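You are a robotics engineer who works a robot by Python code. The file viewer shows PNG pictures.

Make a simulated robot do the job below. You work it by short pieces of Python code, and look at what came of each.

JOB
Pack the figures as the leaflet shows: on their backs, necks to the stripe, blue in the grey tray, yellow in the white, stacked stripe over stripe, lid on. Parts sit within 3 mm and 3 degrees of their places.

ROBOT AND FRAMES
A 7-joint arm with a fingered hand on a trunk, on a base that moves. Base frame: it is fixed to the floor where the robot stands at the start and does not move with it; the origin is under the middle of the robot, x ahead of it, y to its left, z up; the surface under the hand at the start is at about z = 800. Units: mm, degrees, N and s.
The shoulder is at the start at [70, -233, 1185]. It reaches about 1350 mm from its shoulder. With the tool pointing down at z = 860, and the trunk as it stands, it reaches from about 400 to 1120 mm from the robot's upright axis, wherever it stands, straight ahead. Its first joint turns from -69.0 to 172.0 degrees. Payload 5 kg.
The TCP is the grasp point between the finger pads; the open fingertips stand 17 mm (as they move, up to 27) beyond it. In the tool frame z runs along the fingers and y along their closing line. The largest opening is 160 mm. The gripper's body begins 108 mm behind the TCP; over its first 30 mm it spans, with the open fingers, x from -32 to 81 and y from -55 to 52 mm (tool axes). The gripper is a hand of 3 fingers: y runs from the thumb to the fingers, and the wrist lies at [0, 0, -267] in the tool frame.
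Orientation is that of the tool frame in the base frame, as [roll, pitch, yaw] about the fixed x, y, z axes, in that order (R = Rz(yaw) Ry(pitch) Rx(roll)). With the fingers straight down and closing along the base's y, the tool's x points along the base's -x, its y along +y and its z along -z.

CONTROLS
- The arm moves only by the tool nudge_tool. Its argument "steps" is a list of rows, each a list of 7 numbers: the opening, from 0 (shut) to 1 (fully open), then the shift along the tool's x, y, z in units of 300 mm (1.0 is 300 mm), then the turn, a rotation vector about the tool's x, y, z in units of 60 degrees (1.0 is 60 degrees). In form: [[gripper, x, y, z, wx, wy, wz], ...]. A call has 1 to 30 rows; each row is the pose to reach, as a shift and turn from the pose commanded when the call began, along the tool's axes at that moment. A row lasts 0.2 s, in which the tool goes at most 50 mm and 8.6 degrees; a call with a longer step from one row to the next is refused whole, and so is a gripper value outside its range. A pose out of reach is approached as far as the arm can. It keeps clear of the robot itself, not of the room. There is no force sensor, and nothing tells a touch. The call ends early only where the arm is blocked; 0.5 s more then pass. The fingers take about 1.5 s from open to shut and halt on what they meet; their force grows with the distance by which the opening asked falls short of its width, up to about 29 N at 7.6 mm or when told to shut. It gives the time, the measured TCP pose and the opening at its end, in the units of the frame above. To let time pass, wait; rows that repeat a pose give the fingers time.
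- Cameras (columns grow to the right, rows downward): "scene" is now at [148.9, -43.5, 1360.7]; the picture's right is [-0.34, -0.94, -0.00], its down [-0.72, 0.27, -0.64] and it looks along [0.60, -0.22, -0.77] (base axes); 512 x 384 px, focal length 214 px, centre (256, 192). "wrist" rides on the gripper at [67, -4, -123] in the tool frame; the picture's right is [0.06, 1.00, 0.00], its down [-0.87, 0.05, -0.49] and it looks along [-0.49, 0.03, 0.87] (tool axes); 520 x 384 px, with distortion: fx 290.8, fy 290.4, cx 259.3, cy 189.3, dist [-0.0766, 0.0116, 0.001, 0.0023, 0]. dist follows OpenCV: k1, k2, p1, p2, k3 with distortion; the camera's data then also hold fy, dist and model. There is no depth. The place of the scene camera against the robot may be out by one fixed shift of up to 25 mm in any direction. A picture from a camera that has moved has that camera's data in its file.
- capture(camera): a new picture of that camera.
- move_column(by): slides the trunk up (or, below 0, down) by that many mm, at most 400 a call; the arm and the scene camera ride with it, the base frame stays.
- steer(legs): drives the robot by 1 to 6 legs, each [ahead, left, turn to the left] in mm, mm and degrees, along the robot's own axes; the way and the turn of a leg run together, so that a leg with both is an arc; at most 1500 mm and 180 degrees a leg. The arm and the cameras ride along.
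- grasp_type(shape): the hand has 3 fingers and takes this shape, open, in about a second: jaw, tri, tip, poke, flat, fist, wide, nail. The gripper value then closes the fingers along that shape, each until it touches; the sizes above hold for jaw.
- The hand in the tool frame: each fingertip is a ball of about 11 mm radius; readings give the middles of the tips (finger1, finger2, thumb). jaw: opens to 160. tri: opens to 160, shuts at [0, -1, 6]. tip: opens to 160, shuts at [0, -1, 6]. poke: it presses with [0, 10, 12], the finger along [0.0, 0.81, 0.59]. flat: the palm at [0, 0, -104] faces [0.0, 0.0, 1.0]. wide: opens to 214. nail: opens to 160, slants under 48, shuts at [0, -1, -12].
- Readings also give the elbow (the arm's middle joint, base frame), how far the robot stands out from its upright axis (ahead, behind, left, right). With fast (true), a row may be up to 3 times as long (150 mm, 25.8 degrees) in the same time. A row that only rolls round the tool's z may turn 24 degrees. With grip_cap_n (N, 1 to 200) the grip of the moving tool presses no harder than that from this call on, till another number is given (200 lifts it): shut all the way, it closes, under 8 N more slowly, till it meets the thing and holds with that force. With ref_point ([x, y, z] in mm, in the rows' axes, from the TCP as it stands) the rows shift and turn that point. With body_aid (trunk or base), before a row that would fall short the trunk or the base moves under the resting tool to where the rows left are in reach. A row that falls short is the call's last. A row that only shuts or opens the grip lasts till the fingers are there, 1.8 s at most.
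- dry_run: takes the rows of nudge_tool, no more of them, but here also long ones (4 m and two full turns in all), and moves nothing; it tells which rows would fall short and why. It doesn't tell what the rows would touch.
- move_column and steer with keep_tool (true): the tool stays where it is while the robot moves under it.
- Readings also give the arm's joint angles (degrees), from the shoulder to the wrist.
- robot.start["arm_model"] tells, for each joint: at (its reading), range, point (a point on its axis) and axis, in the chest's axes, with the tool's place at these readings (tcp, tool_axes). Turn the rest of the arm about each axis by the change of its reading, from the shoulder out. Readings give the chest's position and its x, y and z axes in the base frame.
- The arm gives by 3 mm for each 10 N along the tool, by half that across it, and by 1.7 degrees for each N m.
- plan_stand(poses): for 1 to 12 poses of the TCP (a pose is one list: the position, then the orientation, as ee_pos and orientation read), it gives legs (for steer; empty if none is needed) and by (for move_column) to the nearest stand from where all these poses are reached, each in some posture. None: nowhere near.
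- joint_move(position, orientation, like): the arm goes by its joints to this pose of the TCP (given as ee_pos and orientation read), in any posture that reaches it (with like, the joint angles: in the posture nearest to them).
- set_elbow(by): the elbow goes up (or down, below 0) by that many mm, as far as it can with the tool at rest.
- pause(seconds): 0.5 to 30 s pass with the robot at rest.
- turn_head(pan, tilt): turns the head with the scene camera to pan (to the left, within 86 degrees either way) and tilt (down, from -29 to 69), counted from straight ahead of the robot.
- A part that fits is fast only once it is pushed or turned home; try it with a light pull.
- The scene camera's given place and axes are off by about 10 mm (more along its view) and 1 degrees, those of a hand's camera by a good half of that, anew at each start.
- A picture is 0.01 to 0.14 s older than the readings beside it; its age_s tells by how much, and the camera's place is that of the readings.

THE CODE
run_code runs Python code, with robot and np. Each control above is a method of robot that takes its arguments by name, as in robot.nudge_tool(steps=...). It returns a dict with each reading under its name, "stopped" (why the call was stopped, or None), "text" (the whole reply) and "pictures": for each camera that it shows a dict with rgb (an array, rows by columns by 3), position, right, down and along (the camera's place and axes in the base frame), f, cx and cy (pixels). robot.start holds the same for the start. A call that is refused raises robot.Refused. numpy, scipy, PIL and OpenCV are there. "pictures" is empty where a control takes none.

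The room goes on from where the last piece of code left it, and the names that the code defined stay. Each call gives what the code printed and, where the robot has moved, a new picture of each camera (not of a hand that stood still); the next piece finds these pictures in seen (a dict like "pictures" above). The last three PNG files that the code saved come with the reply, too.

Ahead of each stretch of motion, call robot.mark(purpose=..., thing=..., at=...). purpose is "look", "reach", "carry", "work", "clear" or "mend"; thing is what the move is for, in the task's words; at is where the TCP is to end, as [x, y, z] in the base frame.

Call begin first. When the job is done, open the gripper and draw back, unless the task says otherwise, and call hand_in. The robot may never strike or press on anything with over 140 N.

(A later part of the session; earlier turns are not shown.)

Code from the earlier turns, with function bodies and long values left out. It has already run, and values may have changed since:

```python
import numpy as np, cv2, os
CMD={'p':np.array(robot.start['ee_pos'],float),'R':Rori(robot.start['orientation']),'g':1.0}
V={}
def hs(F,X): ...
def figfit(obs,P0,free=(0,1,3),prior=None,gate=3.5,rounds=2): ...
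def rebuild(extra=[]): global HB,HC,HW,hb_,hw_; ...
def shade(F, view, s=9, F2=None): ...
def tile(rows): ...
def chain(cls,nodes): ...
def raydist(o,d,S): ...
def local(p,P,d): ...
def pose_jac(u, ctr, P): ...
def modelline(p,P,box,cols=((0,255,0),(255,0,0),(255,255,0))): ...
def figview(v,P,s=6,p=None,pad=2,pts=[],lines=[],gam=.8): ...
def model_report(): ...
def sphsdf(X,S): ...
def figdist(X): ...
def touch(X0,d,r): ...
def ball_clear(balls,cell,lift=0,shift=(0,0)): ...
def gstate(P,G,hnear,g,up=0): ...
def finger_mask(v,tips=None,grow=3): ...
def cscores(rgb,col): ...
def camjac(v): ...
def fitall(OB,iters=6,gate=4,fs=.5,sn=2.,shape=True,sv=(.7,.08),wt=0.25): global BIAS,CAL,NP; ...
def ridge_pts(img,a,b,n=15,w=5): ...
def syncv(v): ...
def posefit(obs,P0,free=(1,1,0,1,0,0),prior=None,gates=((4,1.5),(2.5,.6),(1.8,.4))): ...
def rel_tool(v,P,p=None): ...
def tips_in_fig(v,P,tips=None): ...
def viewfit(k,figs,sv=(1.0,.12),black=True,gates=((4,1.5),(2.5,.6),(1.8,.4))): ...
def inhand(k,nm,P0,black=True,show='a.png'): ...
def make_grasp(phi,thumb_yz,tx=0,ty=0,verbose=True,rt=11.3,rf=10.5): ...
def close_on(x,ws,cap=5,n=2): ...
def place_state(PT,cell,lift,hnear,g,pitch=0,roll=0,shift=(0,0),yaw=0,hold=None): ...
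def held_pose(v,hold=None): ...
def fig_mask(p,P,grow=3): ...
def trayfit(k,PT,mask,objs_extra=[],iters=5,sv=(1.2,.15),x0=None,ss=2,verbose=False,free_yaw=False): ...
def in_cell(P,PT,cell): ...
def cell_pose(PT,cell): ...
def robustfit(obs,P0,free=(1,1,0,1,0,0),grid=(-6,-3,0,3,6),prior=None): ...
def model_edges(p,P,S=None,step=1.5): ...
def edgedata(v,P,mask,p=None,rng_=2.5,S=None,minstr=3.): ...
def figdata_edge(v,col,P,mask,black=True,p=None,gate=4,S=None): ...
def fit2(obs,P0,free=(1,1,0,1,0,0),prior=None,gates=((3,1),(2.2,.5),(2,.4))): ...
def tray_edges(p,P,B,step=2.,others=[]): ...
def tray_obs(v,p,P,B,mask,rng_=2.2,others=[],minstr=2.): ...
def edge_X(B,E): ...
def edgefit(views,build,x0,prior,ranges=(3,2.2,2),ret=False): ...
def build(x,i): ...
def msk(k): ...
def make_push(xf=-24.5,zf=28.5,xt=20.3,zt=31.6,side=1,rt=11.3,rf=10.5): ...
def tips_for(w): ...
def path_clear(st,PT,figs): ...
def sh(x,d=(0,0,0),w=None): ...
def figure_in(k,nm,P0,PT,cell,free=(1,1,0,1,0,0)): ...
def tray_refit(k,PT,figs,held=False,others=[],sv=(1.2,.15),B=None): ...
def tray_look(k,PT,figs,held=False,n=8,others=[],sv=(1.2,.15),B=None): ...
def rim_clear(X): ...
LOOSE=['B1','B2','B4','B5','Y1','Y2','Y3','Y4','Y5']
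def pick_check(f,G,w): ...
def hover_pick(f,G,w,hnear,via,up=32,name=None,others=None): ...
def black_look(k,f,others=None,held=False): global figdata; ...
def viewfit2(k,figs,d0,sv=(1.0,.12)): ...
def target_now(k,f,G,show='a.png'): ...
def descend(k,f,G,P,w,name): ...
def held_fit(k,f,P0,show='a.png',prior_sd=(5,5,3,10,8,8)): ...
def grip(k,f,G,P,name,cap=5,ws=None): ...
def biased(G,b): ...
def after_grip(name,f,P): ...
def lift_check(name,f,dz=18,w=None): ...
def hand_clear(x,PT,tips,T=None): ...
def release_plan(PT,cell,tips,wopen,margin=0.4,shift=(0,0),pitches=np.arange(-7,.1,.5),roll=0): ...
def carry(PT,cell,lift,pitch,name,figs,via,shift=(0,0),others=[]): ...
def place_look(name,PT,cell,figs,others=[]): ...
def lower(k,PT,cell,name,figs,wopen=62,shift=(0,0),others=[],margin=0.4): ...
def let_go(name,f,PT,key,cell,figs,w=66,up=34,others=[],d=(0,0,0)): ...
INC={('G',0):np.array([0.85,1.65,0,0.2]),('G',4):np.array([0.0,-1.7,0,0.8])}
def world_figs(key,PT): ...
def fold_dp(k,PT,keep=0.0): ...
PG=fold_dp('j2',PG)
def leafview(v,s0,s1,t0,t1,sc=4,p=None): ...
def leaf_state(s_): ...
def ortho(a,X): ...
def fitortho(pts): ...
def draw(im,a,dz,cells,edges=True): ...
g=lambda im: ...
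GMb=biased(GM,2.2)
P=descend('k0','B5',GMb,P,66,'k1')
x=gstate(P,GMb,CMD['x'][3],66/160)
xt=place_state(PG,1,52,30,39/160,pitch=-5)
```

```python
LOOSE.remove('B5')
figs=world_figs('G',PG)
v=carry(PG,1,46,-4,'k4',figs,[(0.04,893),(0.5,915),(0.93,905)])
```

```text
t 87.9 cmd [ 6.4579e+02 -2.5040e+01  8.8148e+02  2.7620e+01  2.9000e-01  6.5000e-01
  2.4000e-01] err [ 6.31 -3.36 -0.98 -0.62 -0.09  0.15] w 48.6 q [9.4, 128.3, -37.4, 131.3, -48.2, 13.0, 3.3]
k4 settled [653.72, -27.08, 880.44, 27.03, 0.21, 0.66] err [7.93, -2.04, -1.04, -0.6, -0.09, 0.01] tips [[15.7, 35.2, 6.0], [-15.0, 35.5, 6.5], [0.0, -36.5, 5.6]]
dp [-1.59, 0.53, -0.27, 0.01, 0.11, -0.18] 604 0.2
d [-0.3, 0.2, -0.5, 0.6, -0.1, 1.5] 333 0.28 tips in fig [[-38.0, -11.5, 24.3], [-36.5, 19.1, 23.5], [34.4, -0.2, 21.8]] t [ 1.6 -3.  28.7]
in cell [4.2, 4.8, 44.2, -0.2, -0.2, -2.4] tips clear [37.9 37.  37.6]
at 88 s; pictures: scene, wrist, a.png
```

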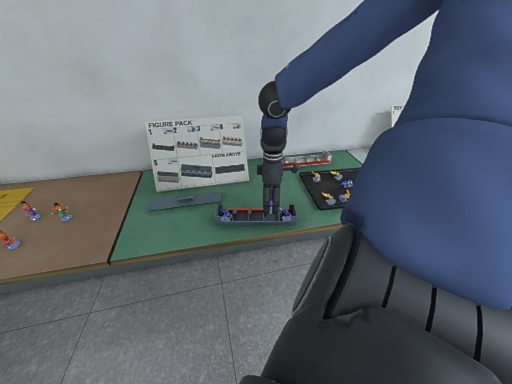

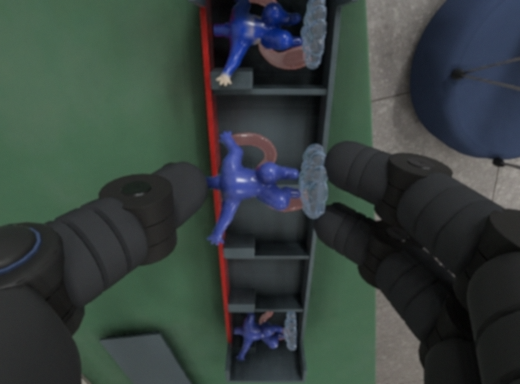

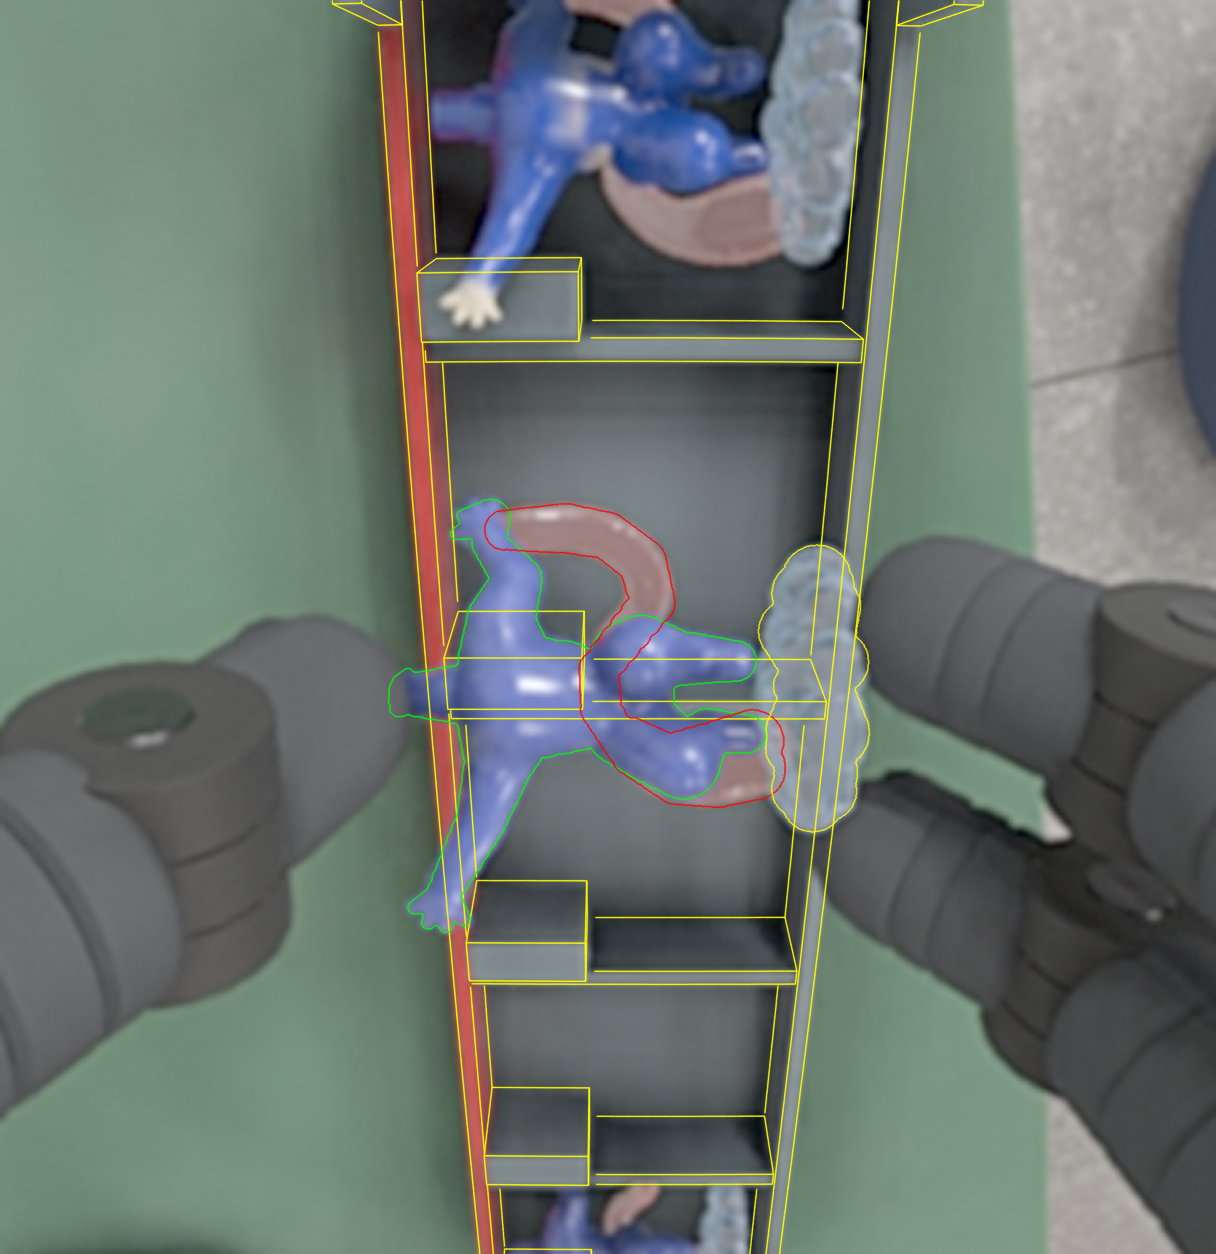

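```python
v=lower('k4',PG,1,'k5',figs,wopen=64,margin=1.0)
```

```text
release lift 8.0 pitch -2.5 drops [7. 8.]
t 89.4 cmd [ 6.4576e+02 -2.5400e+01  8.4400e+02  2.7070e+01  2.8000e-01  5.4000e-01
  2.4000e-01] err [-0.26 -1.3   0.7  -0.07  0.02  0.26] w 48.6 q [8.2, 125.4, -39.2, 131.5, -47.4, 9.0, 2.9]
k5 settled [645.19, -25.24, 844.7, 27.16, 0.2, 0.78] err [-0.57, 0.16, 0.7, 0.09, -0.09, 0.24] tips [[15.7, 35.2, 6.0], [-15.0, 35.5, 6.5], [0.0, -36.5, 5.6]]
dp [0.24, -0.5, -0.16, 0.06, 0.06, -0.31] 650 0.18
d [0.1, -0.1, 0.2, -0.2, -0.3, -0.3] 340 0.25 tips in fig [[-37.9, -11.7, 24.3], [-36.5, 19.0, 23.6], [34.5, -0.0, 21.4]] t [ 1.8 -3.  28.5]
in cell [0.1, -0.7, 8.7, -0.4, -0.6, -2.6] tips clear [2.7 1.5 1.7]
at 89 s; pictures: scene, wrist, a.png
```

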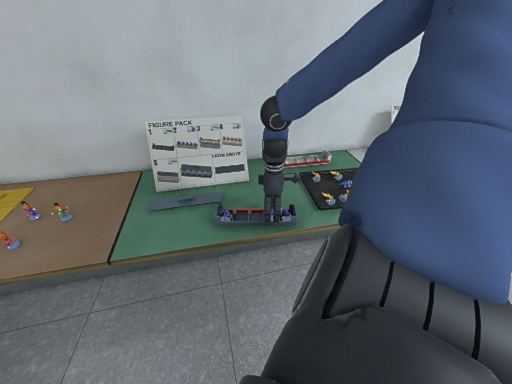

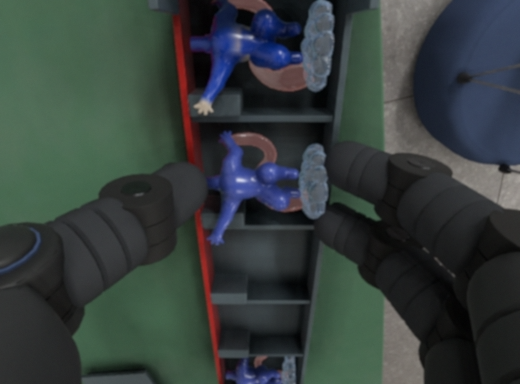

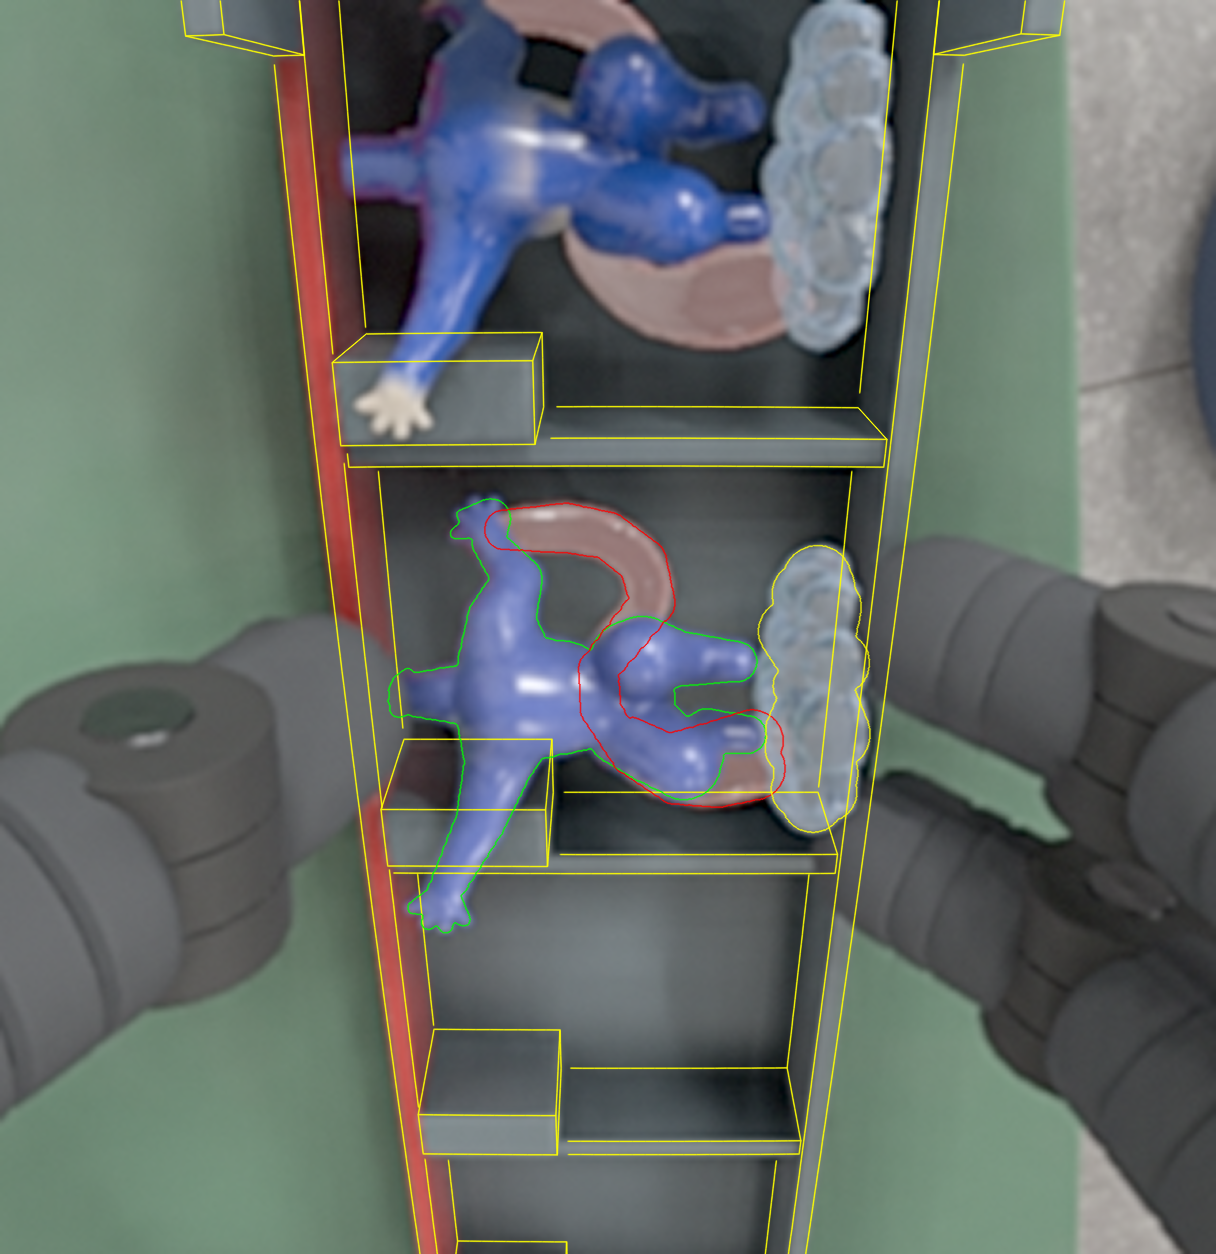

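```python
syncv(V['k5'])
P=let_go('k6','B5',PG,'G',1,figs,w=66,up=34)
```

```text
t 91.7 cmd [ 6.4543e+02 -2.5740e+01  8.7854e+02  2.6850e+01  1.2000e-01  8.0000e-01
  4.1000e-01] err [-0.93 -0.96  0.46  0.65  0.08 -0.  ] w 65.3 q [10.2, 128.2, -38.4, 131.9, -48.2, 12.5, 2.5]
k6 settled [645.85, -26.06, 878.48, 27.56, 0.35, 0.7] err [0.42, -0.32, -0.06, 0.71, 0.23, -0.1] tips [[15.5, 42.9, 5.9], [-15.4, 42.9, 6.5], [0.4, -45.5, 4.3]]
dp [-0.58, 0.49, -0.22, 0.06, 0.1, -0.2] 794 0.19
B5 cell 1 [-1.9, -0.0, 0.0, 0.4, 0.0, 0.0] 306 0.17 free [-2.1, 0.1, -0.3, 0.6, 0.1, 0.7] 0.17
at 92 s; pictures: scene, wrist, a.png
```

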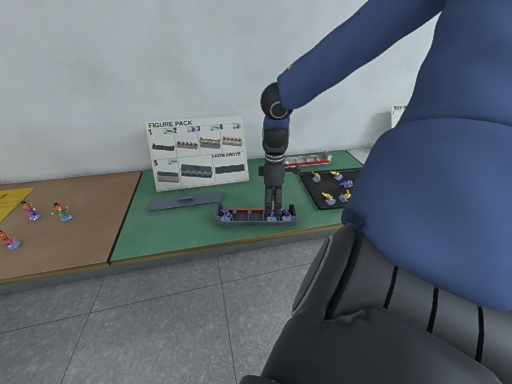

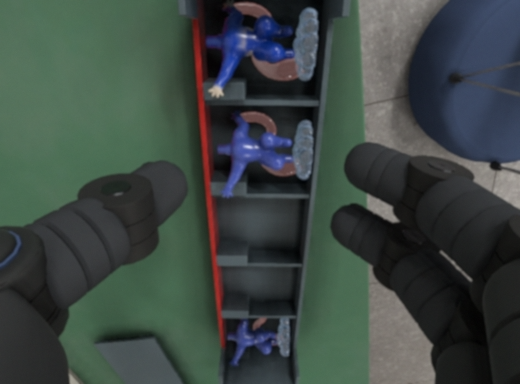

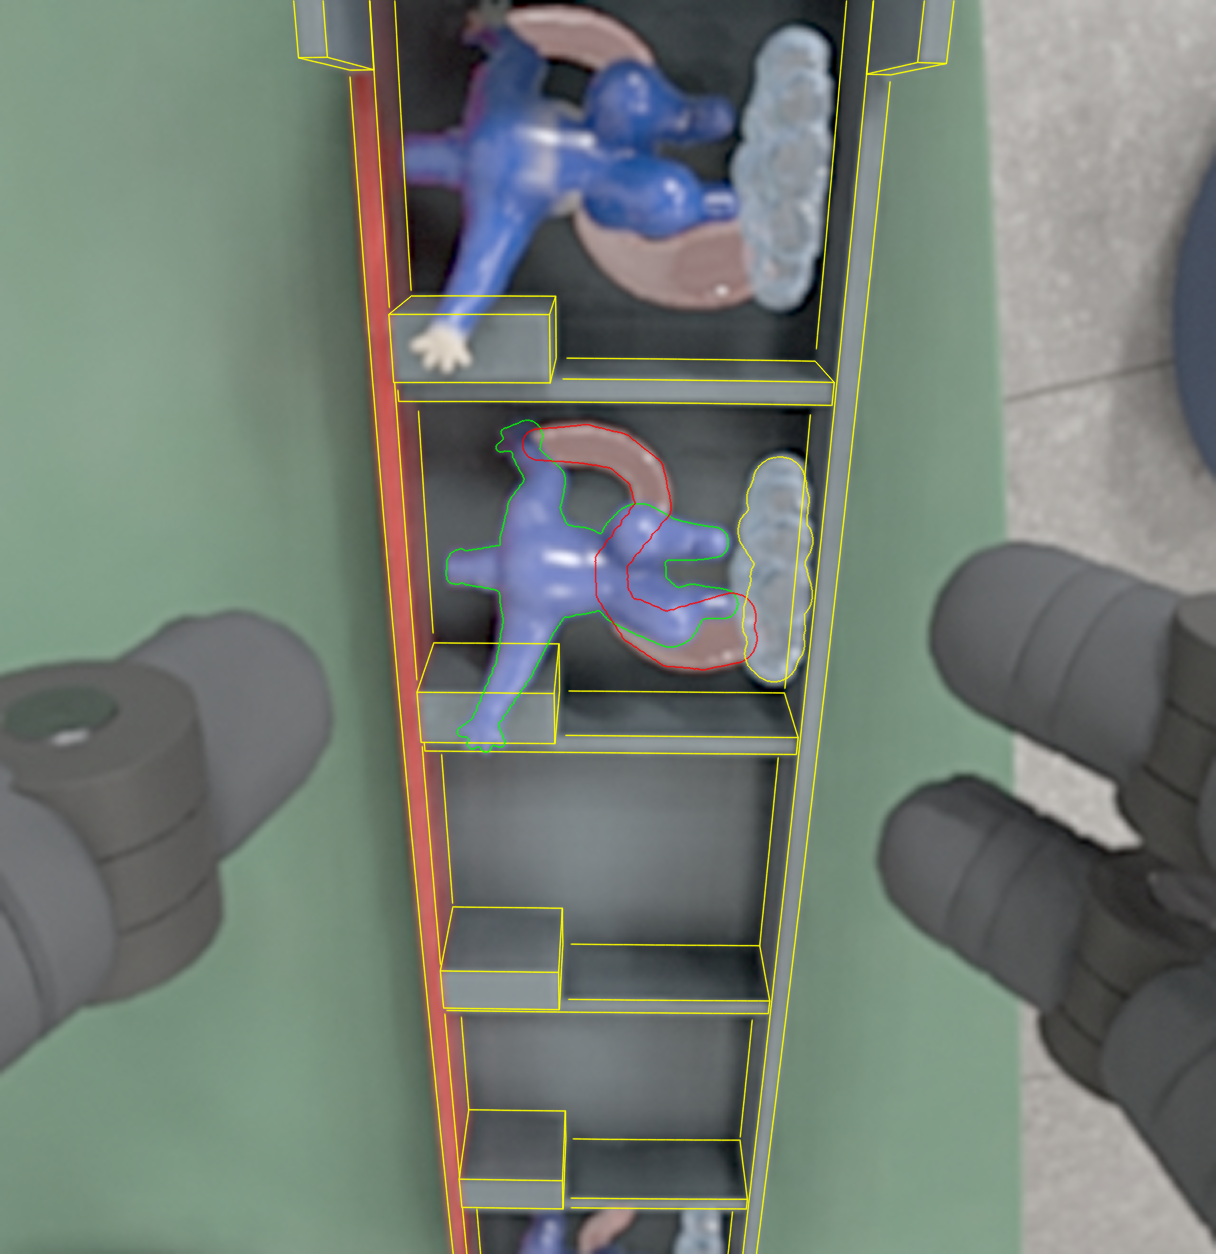

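```python
INC[('G',1)]=np.array([-2.0,0.0,0,0.4])
figure_in('k6','B3',cell_pose(PG,0),PG,0)
G8=make_grasp(87,(0.1,19.0),tx=-8.3);G8b=biased(G8,2.2)
print(pick_check('B4',G8b,66),pick_check('B4',G8b,53))
v=hover_pick('B4',G8b,66,27,[(0.06,905),(0.5,915),(0.92,895)],name='m0')
P=target_now('m0','B4',G8b)
```

```text
B3 cell 0 [0.9, 1.4, 0.0, 0.1, 0.0, 0.0] 307 0.21 free [0.9, 1.4, -0.7, 0.0, -0.1, 0.2] 0.22
phi 87 w 52.5 gaps [0.  0.1] balls [[-37.5, -11.0, 28.5], [-35.9, 18.9, 28.5], [36.9, 0.1, 19.0]] nt [ 0.98 -0.12  0.14] nf [[-0.92, -0.31, 0.23], [-0.82, 0.44, 0.38]]
('h 27', 'rim', [1.8, 1.8, 69.4], 'nb', [47.2, 37.1, 24.7]) ('h 27', 'rim', [0.9, 1.9, 63.1], 'nb', [43.1, 34.6, 28.4])
t 95.3 cmd [ 3.6295e+02 -3.5035e+02  8.6356e+02  2.7160e+01 -8.3000e+00 -0.0000e+00
  4.1000e-01] err [ 0.15 -3.95  0.94  0.57  0.1  -0.3 ] w 65.3 q [19.2, 130.3, -82.3, 95.9, -36.3, 38.6, -43.3]
m0 settled [364.45, -353.03, 862.6, 27.81, -8.18, -0.28] err [1.49, -2.68, -0.96, 0.65, 0.12, -0.28] tips [[15.5, 42.9, 5.9], [-15.4, 42.9, 6.5], [0.4, -45.5, 4.3]]
figs ['B4', 'Y3', 'Y4'] dp [-2.92, -1.8, 0.33, 0.02, 0.02, 0.06]
B4 moved [0.0, 0.0, 0.3] 316 0.2 free [0.1, 0.3, -0.1, 0.4, 0.6, 0.7] tcp off [3.2, -3.6, 31.4] turn [0.3, -0.1, 0.4]
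at 95 s; pictures: scene, wrist, a.png
```

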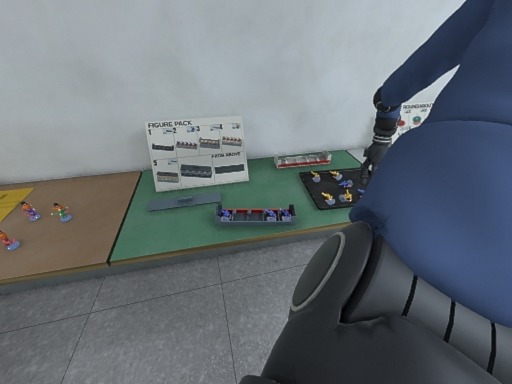

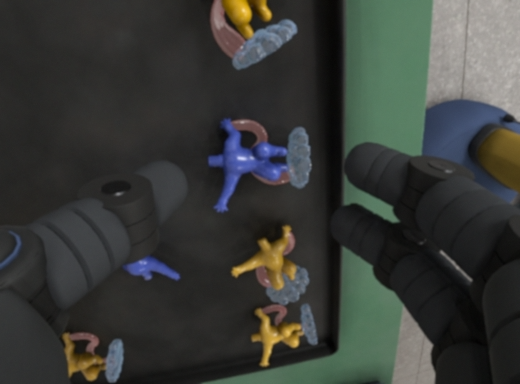

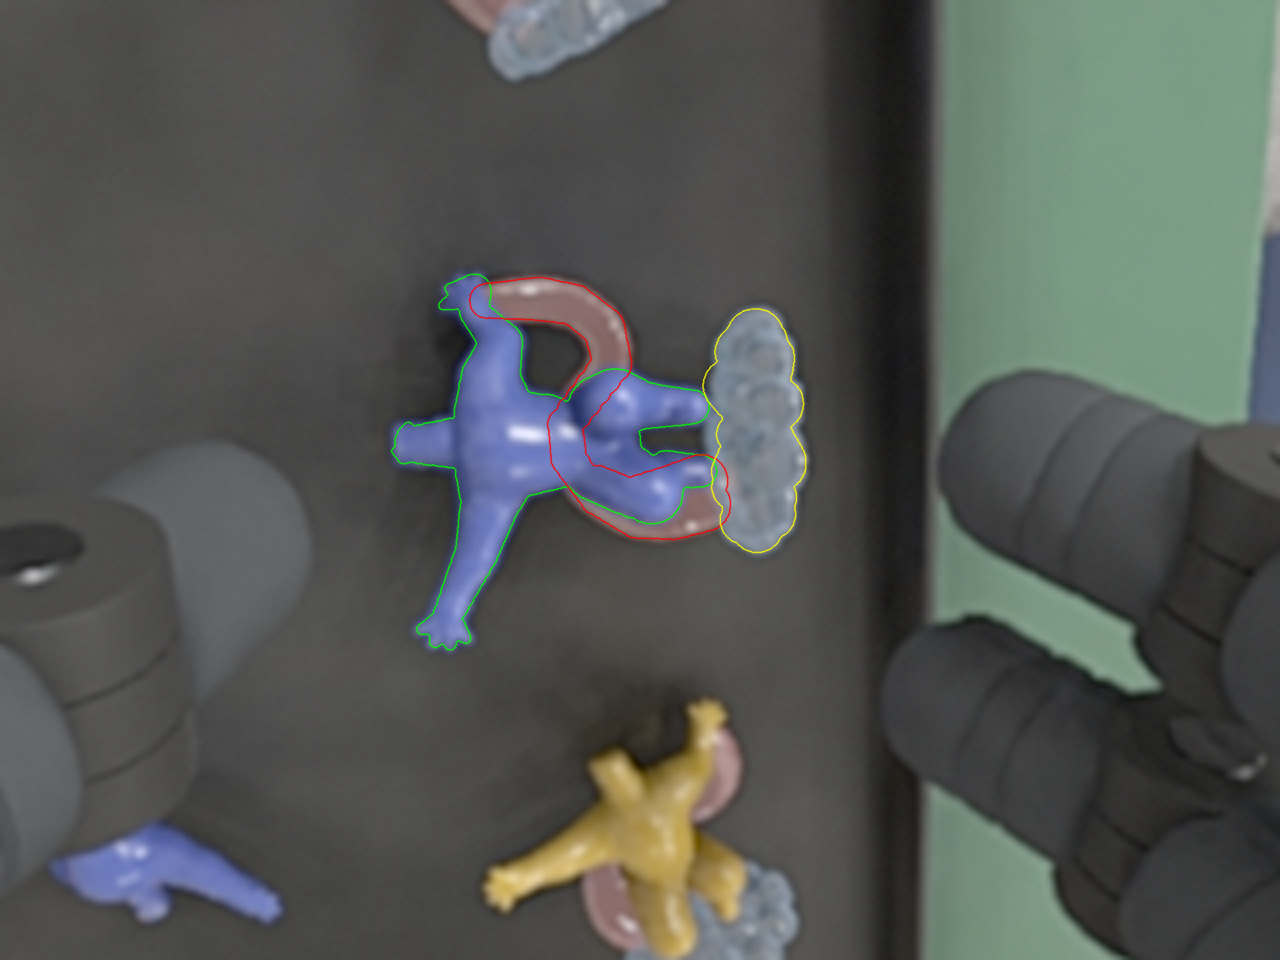

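```python
P=descend('m0','B4',G8b,P,66,'m1');print(np.round(tips_in_fig(V['m1'],P),1))
```

```text
t 96.5 cmd [ 3.6297e+02 -3.5030e+02  8.3156e+02  2.7480e+01 -8.3000e+00 -0.0000e+00
  4.1000e-01] err [ 3.43  1.1   2.54 -0.3   0.1   0.3 ] w 65.3 q [19.7, 128.3, -83.2, 96.3, -35.6, 36.0, -41.8]
m1 settled [366.04, -349.21, 832.17, 27.24, -8.13, 0.16] err [3.07, 1.09, 0.61, -0.24, 0.17, 0.16] tips [[15.5, 42.9, 5.9], [-15.4, 42.9, 6.5], [0.4, -45.5, 4.3]]
figs ['B2', 'B4', 'Y4'] dp [-2.41, -1.14, 0.27, 0.08, 0.02, 0.1]
B4 moved [0.0, 0.0, 0.4] 355 0.25 free [0.1, 0.4, -0.2, 0.2, 0.7, 0.6] tcp off [0.4, 0.6, 0.9] turn [-0.1, -0.1, -0.2]
[[-45.2 -10.4  30.8]
 [-43.6  20.5  30.1]
 [ 43.2  -0.2  19.7]]
at 97 s; pictures: scene, wrist, a.png
```

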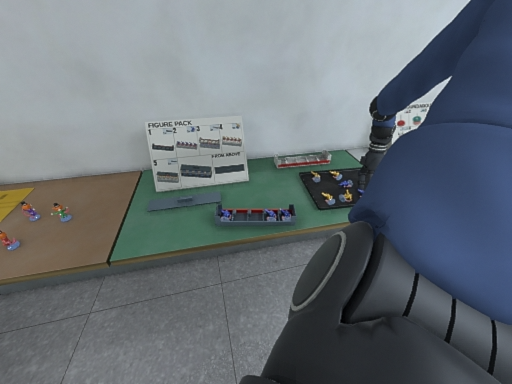

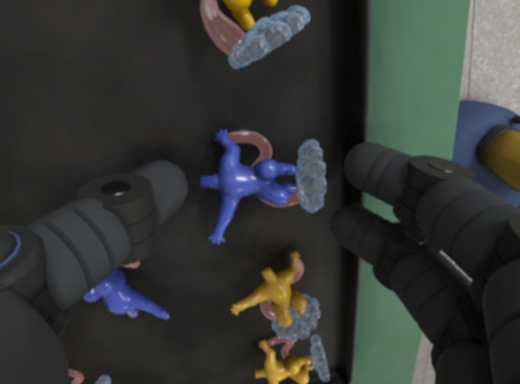

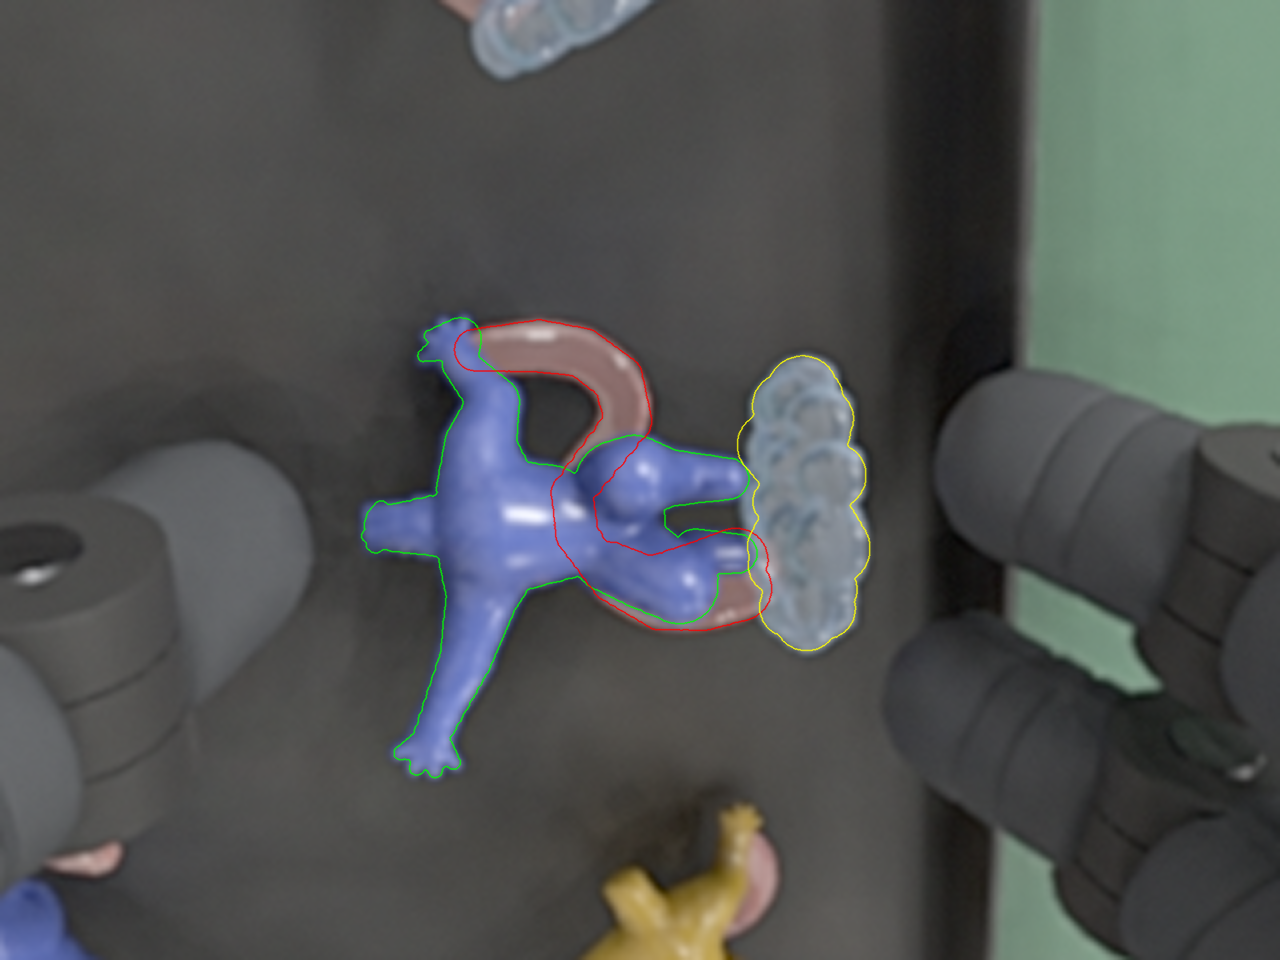

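```python
syncv(V['m1']);x=gstate(P,biased(G8,3.0),CMD['x'][3],66/160)
close_on(x,[66,62.7,59.5,56.3,53.1,49.9,46.7,43.5,43.5])
Pg=after_grip('m2','B4',P)
```

```text
t 98.5 cmd [ 3.6259e+02 -3.4960e+02  8.3167e+02  2.7540e+01 -8.3000e+00 -0.0000e+00
  2.7000e-01] err [ 1.11  0.4   0.93 -0.37  0.1   0.4 ] w 49.0 q [19.8, 128.2, -83.4, 96.3, -35.5, 35.9, -41.9]
[[14.2, 35.7, 5.7], [-15.0, 35.7, 5.4], [0.0, -34.5, 4.6]]
m2 settled [365.25, -348.9, 832.09, 27.19, -8.26, 0.27] err [2.66, 0.69, 0.42, -0.35, 0.04, 0.27] tips [[14.2, 35.7, 5.7], [-15.0, 35.7, 5.4], [0.0, -34.5, 4.6]]
d [-2.3, 0.7, 0.3, -0.3, -0.9, -0.5] 312 0.28 tips in fig [[-36.5, -11.3, 29.1], [-34.9, 17.8, 29.7], [33.7, -0.7, 19.5]] t [ 1.3 -4.2 29.1]
at 99 s; pictures: scene, wrist, a.png
```

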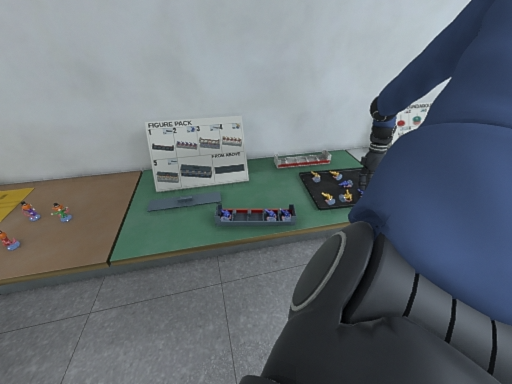

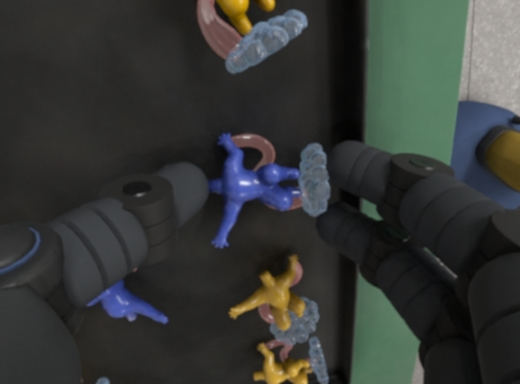

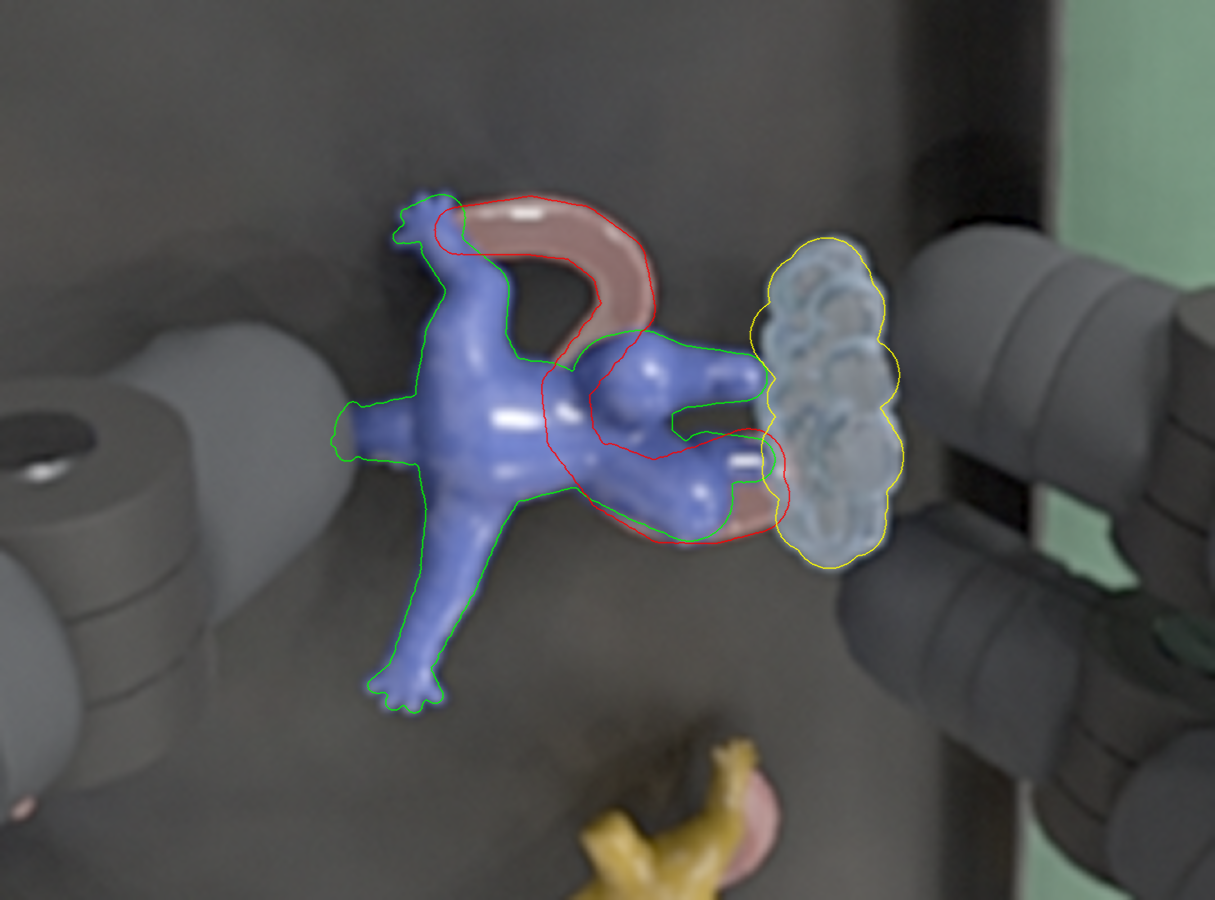

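```python
xt=place_state(PG,2,6,30,39/160,pitch=-5)
robot.mark(purpose='carry',thing='blue figure',at=[float(q) for q in xt[:3]])
Ph=lift_check('m3','B4',dz=22,w=39)
release_plan(PG,2,V['m3']['tips'],64,margin=1.0,shift=(1.3,0),pitches=np.arange(-10,.1,.5))
```

```text
t 100.0 cmd [ 3.6259e+02 -3.4960e+02  8.5367e+02  2.7540e+01 -8.3000e+00 -0.0000e+00
  2.4000e-01] err [ 2.01  0.7   1.03 -0.37  0.1   0.4 ] w 49.2 q [19.2, 129.9, -82.5, 96.7, -36.1, 37.2, -42.1]
[[14.8, 34.7, 6.3], [-15.0, 35.7, 5.4], [0.0, -34.5, 4.6]]
m3 settled [364.96, -347.98, 853.27, 27.24, -8.2, 0.27] err [2.37, 1.62, -0.4, -0.3, 0.1, 0.27] tips [[14.8, 34.7, 6.3], [-15.0, 35.7, 5.4], [0.0, -34.5, 4.6]]
d [0.1, 0.1, -0.0, -0.1, 0.3, -0.1] 308 0.27 tips in fig [[-35.7, -12.0, 28.5], [-35.0, 17.8, 29.7], [33.6, -0.6, 19.5]] t [ 1.2 -4.3 29.1]
release lift 6.8 pitch -8.5 drops [3.4 6.9]
at 100 s; pictures: scene, wrist, a.png
```

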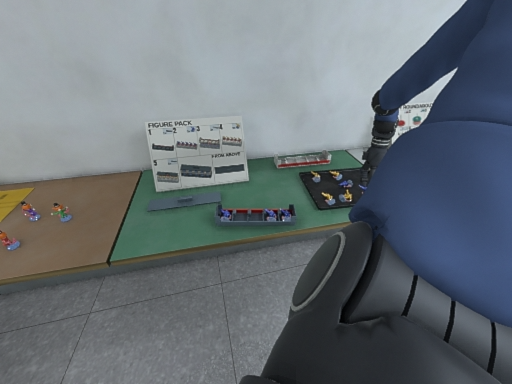

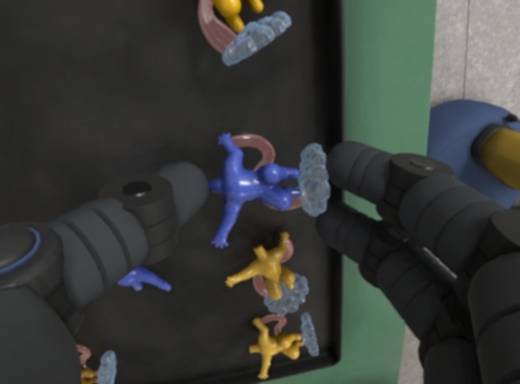

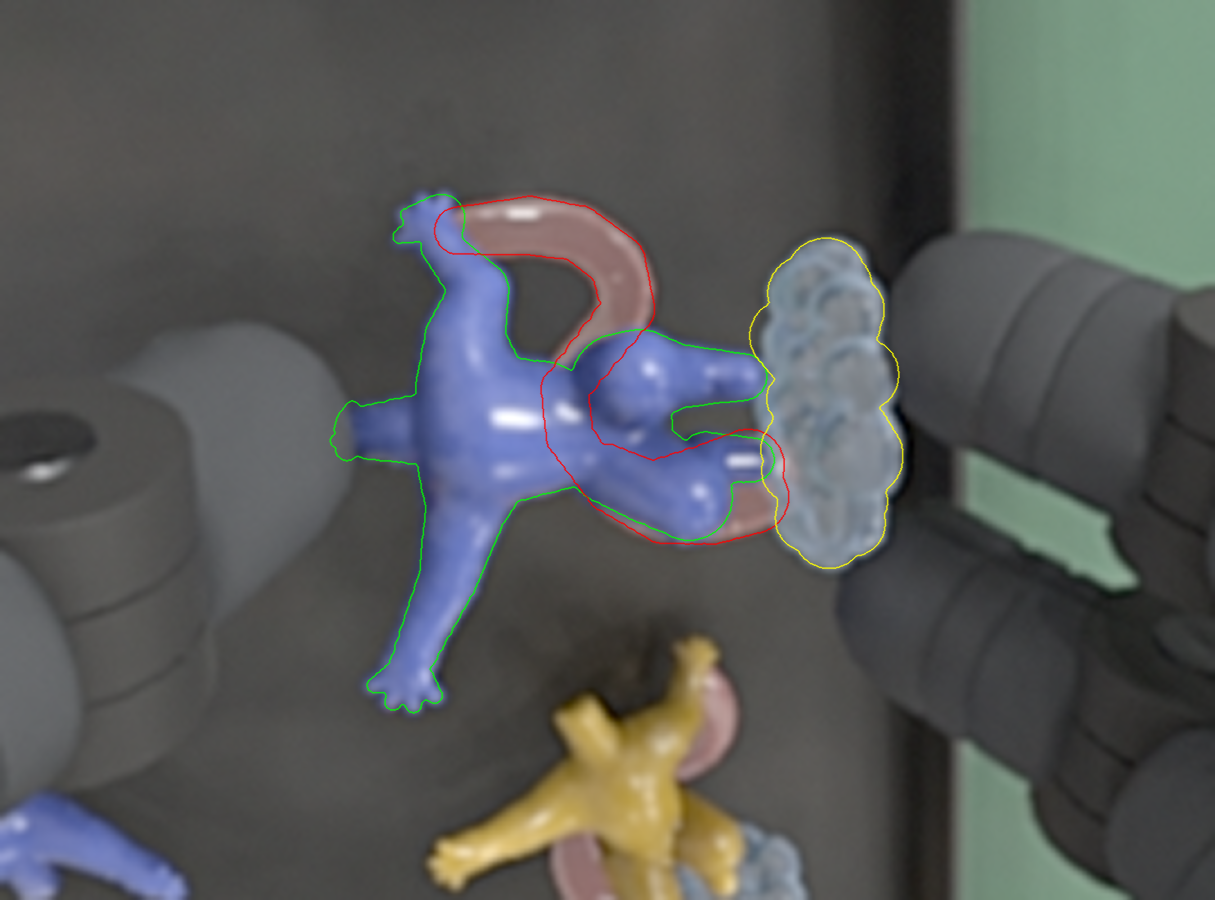

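```python
LOOSE.remove('B4')
figs=world_figs('G',PG)
v=carry(PG,2,44,-6.5,'m4',figs,[(0.04,890),(0.5,912),(0.93,903)],shift=(1,0))
```

```text
t 103.6 cmd [ 6.9507e+02  2.5800e+00  8.8070e+02  2.7760e+01 -2.4100e+00 -6.2000e-01
  2.4000e-01] err [ 2.73  0.92 -0.2  -0.45 -0.19  0.02] w 48.9 q [4.7, 124.4, -28.4, 128.9, -50.9, 16.1, 6.2]
m4 settled [698.93, 2.87, 879.54, 27.49, -2.7, -0.58] err [3.86, 0.28, -1.16, -0.27, -0.29, 0.04] tips [[14.8, 34.7, 6.3], [-15.0, 35.7, 5.4], [0.0, -34.5, 4.6]]
dp [-0.3, 0.37, 0.01, 0.06, 0.06, -0.17] 488 0.19
d [-0.1, 0.1, -0.4, 0.4, -0.5, 0.7] 309 0.28 tips in fig [[-36.0, -12.0, 28.4], [-35.1, 17.8, 29.8], [33.5, -1.1, 20.4]] t [ 1.2 -4.3 29.5]
in cell [2.0, 3.4, 42.4, -0.0, -0.6, -5.4] tips clear [38.4 39.7 35.9]
at 104 s; pictures: scene, wrist, a.png
```

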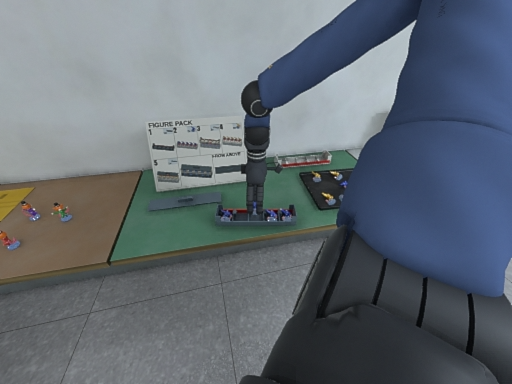

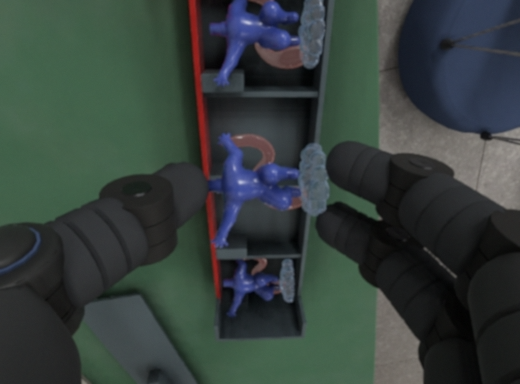

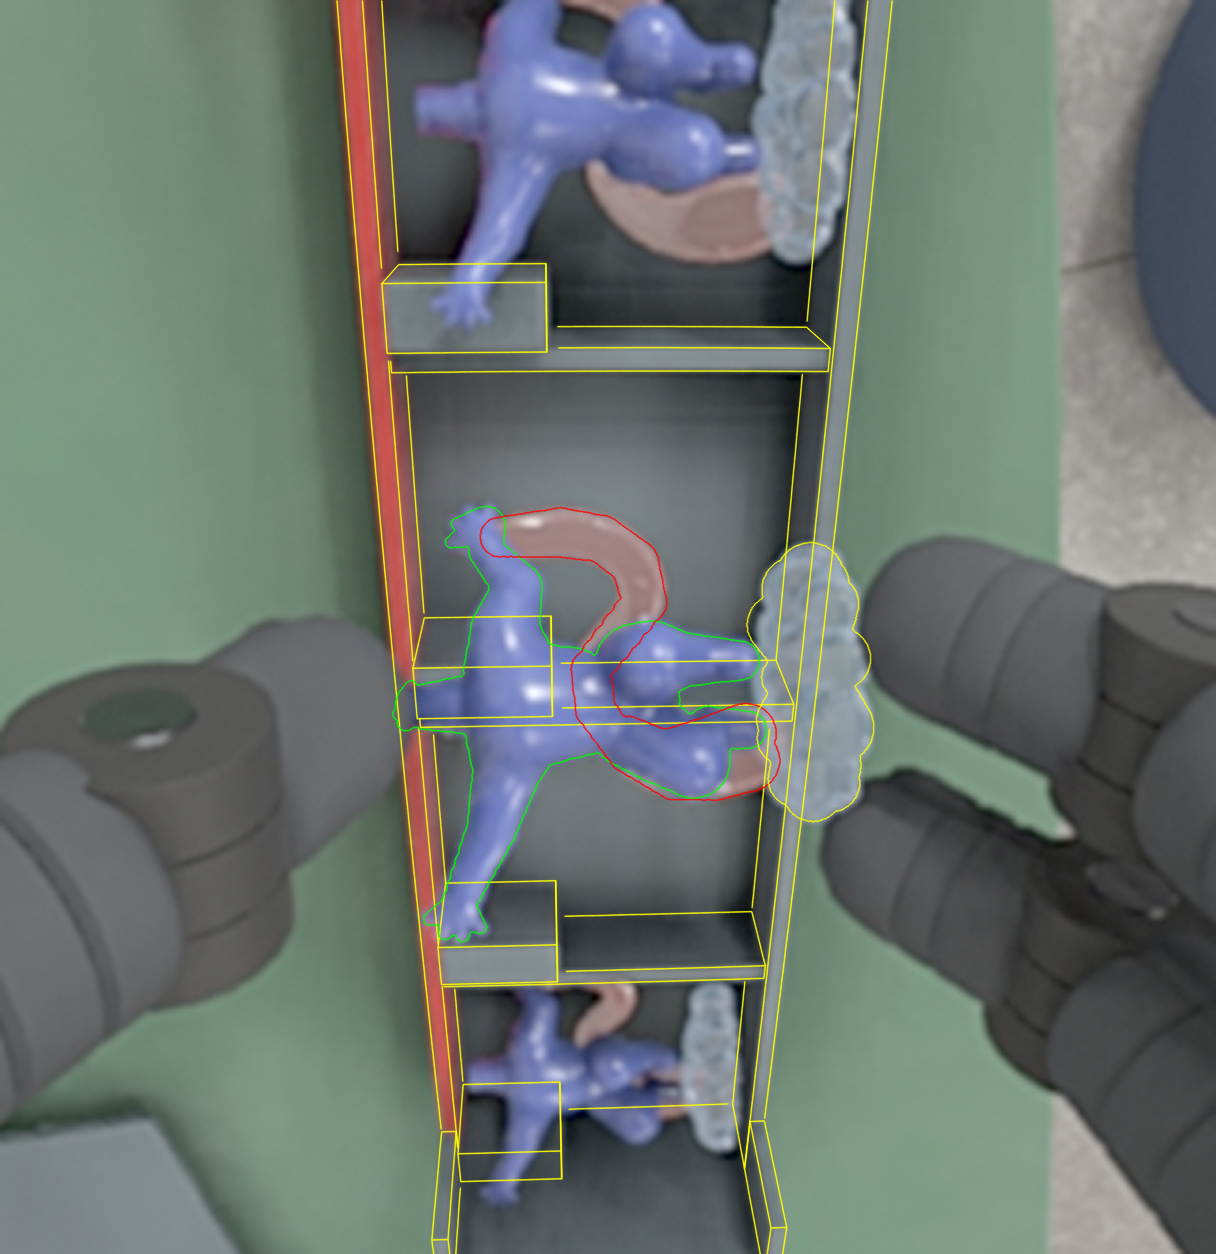

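```python
v=lower('m4',PG,2,'m5',figs,wopen=64,margin=0.9,shift=(1.0,0))
```

```text
release lift 6.6 pitch -7.0 drops [3.8 6.7]
t 105.2 cmd [ 6.9452e+02  2.9100e+00  8.4370e+02  2.7400e+01 -1.2300e+00 -1.2000e+00
  2.4000e-01] err [-0.02 -0.21  1.5   0.31  0.33 -0.3 ] w 48.9 q [3.6, 122.2, -30.4, 130.0, -49.0, 10.1, 6.0]
m5 settled [695.24, 3.48, 845.57, 27.82, -0.9, -1.39] err [0.72, 0.57, 1.87, 0.41, 0.32, -0.19] tips [[14.8, 34.7, 6.3], [-15.0, 35.7, 5.4], [0.0, -34.5, 4.6]]
dp [-0.46, -0.04, -1.11, 0.02, 0.06, -0.19] 536 0.22
d [0.1, -0.1, 0.1, -0.4, -0.1, -0.3] 309 0.26 tips in fig [[-35.9, -12.2, 28.4], [-35.2, 17.6, 30.0], [33.5, -0.8, 20.1]] t [ 1.2 -4.4 29.4]
in cell [0.9, 0.5, 7.5, -0.2, 0.0, -7.6] tips clear [2.3 3.8 1.9]
at 105 s; pictures: scene, wrist, a.png
```

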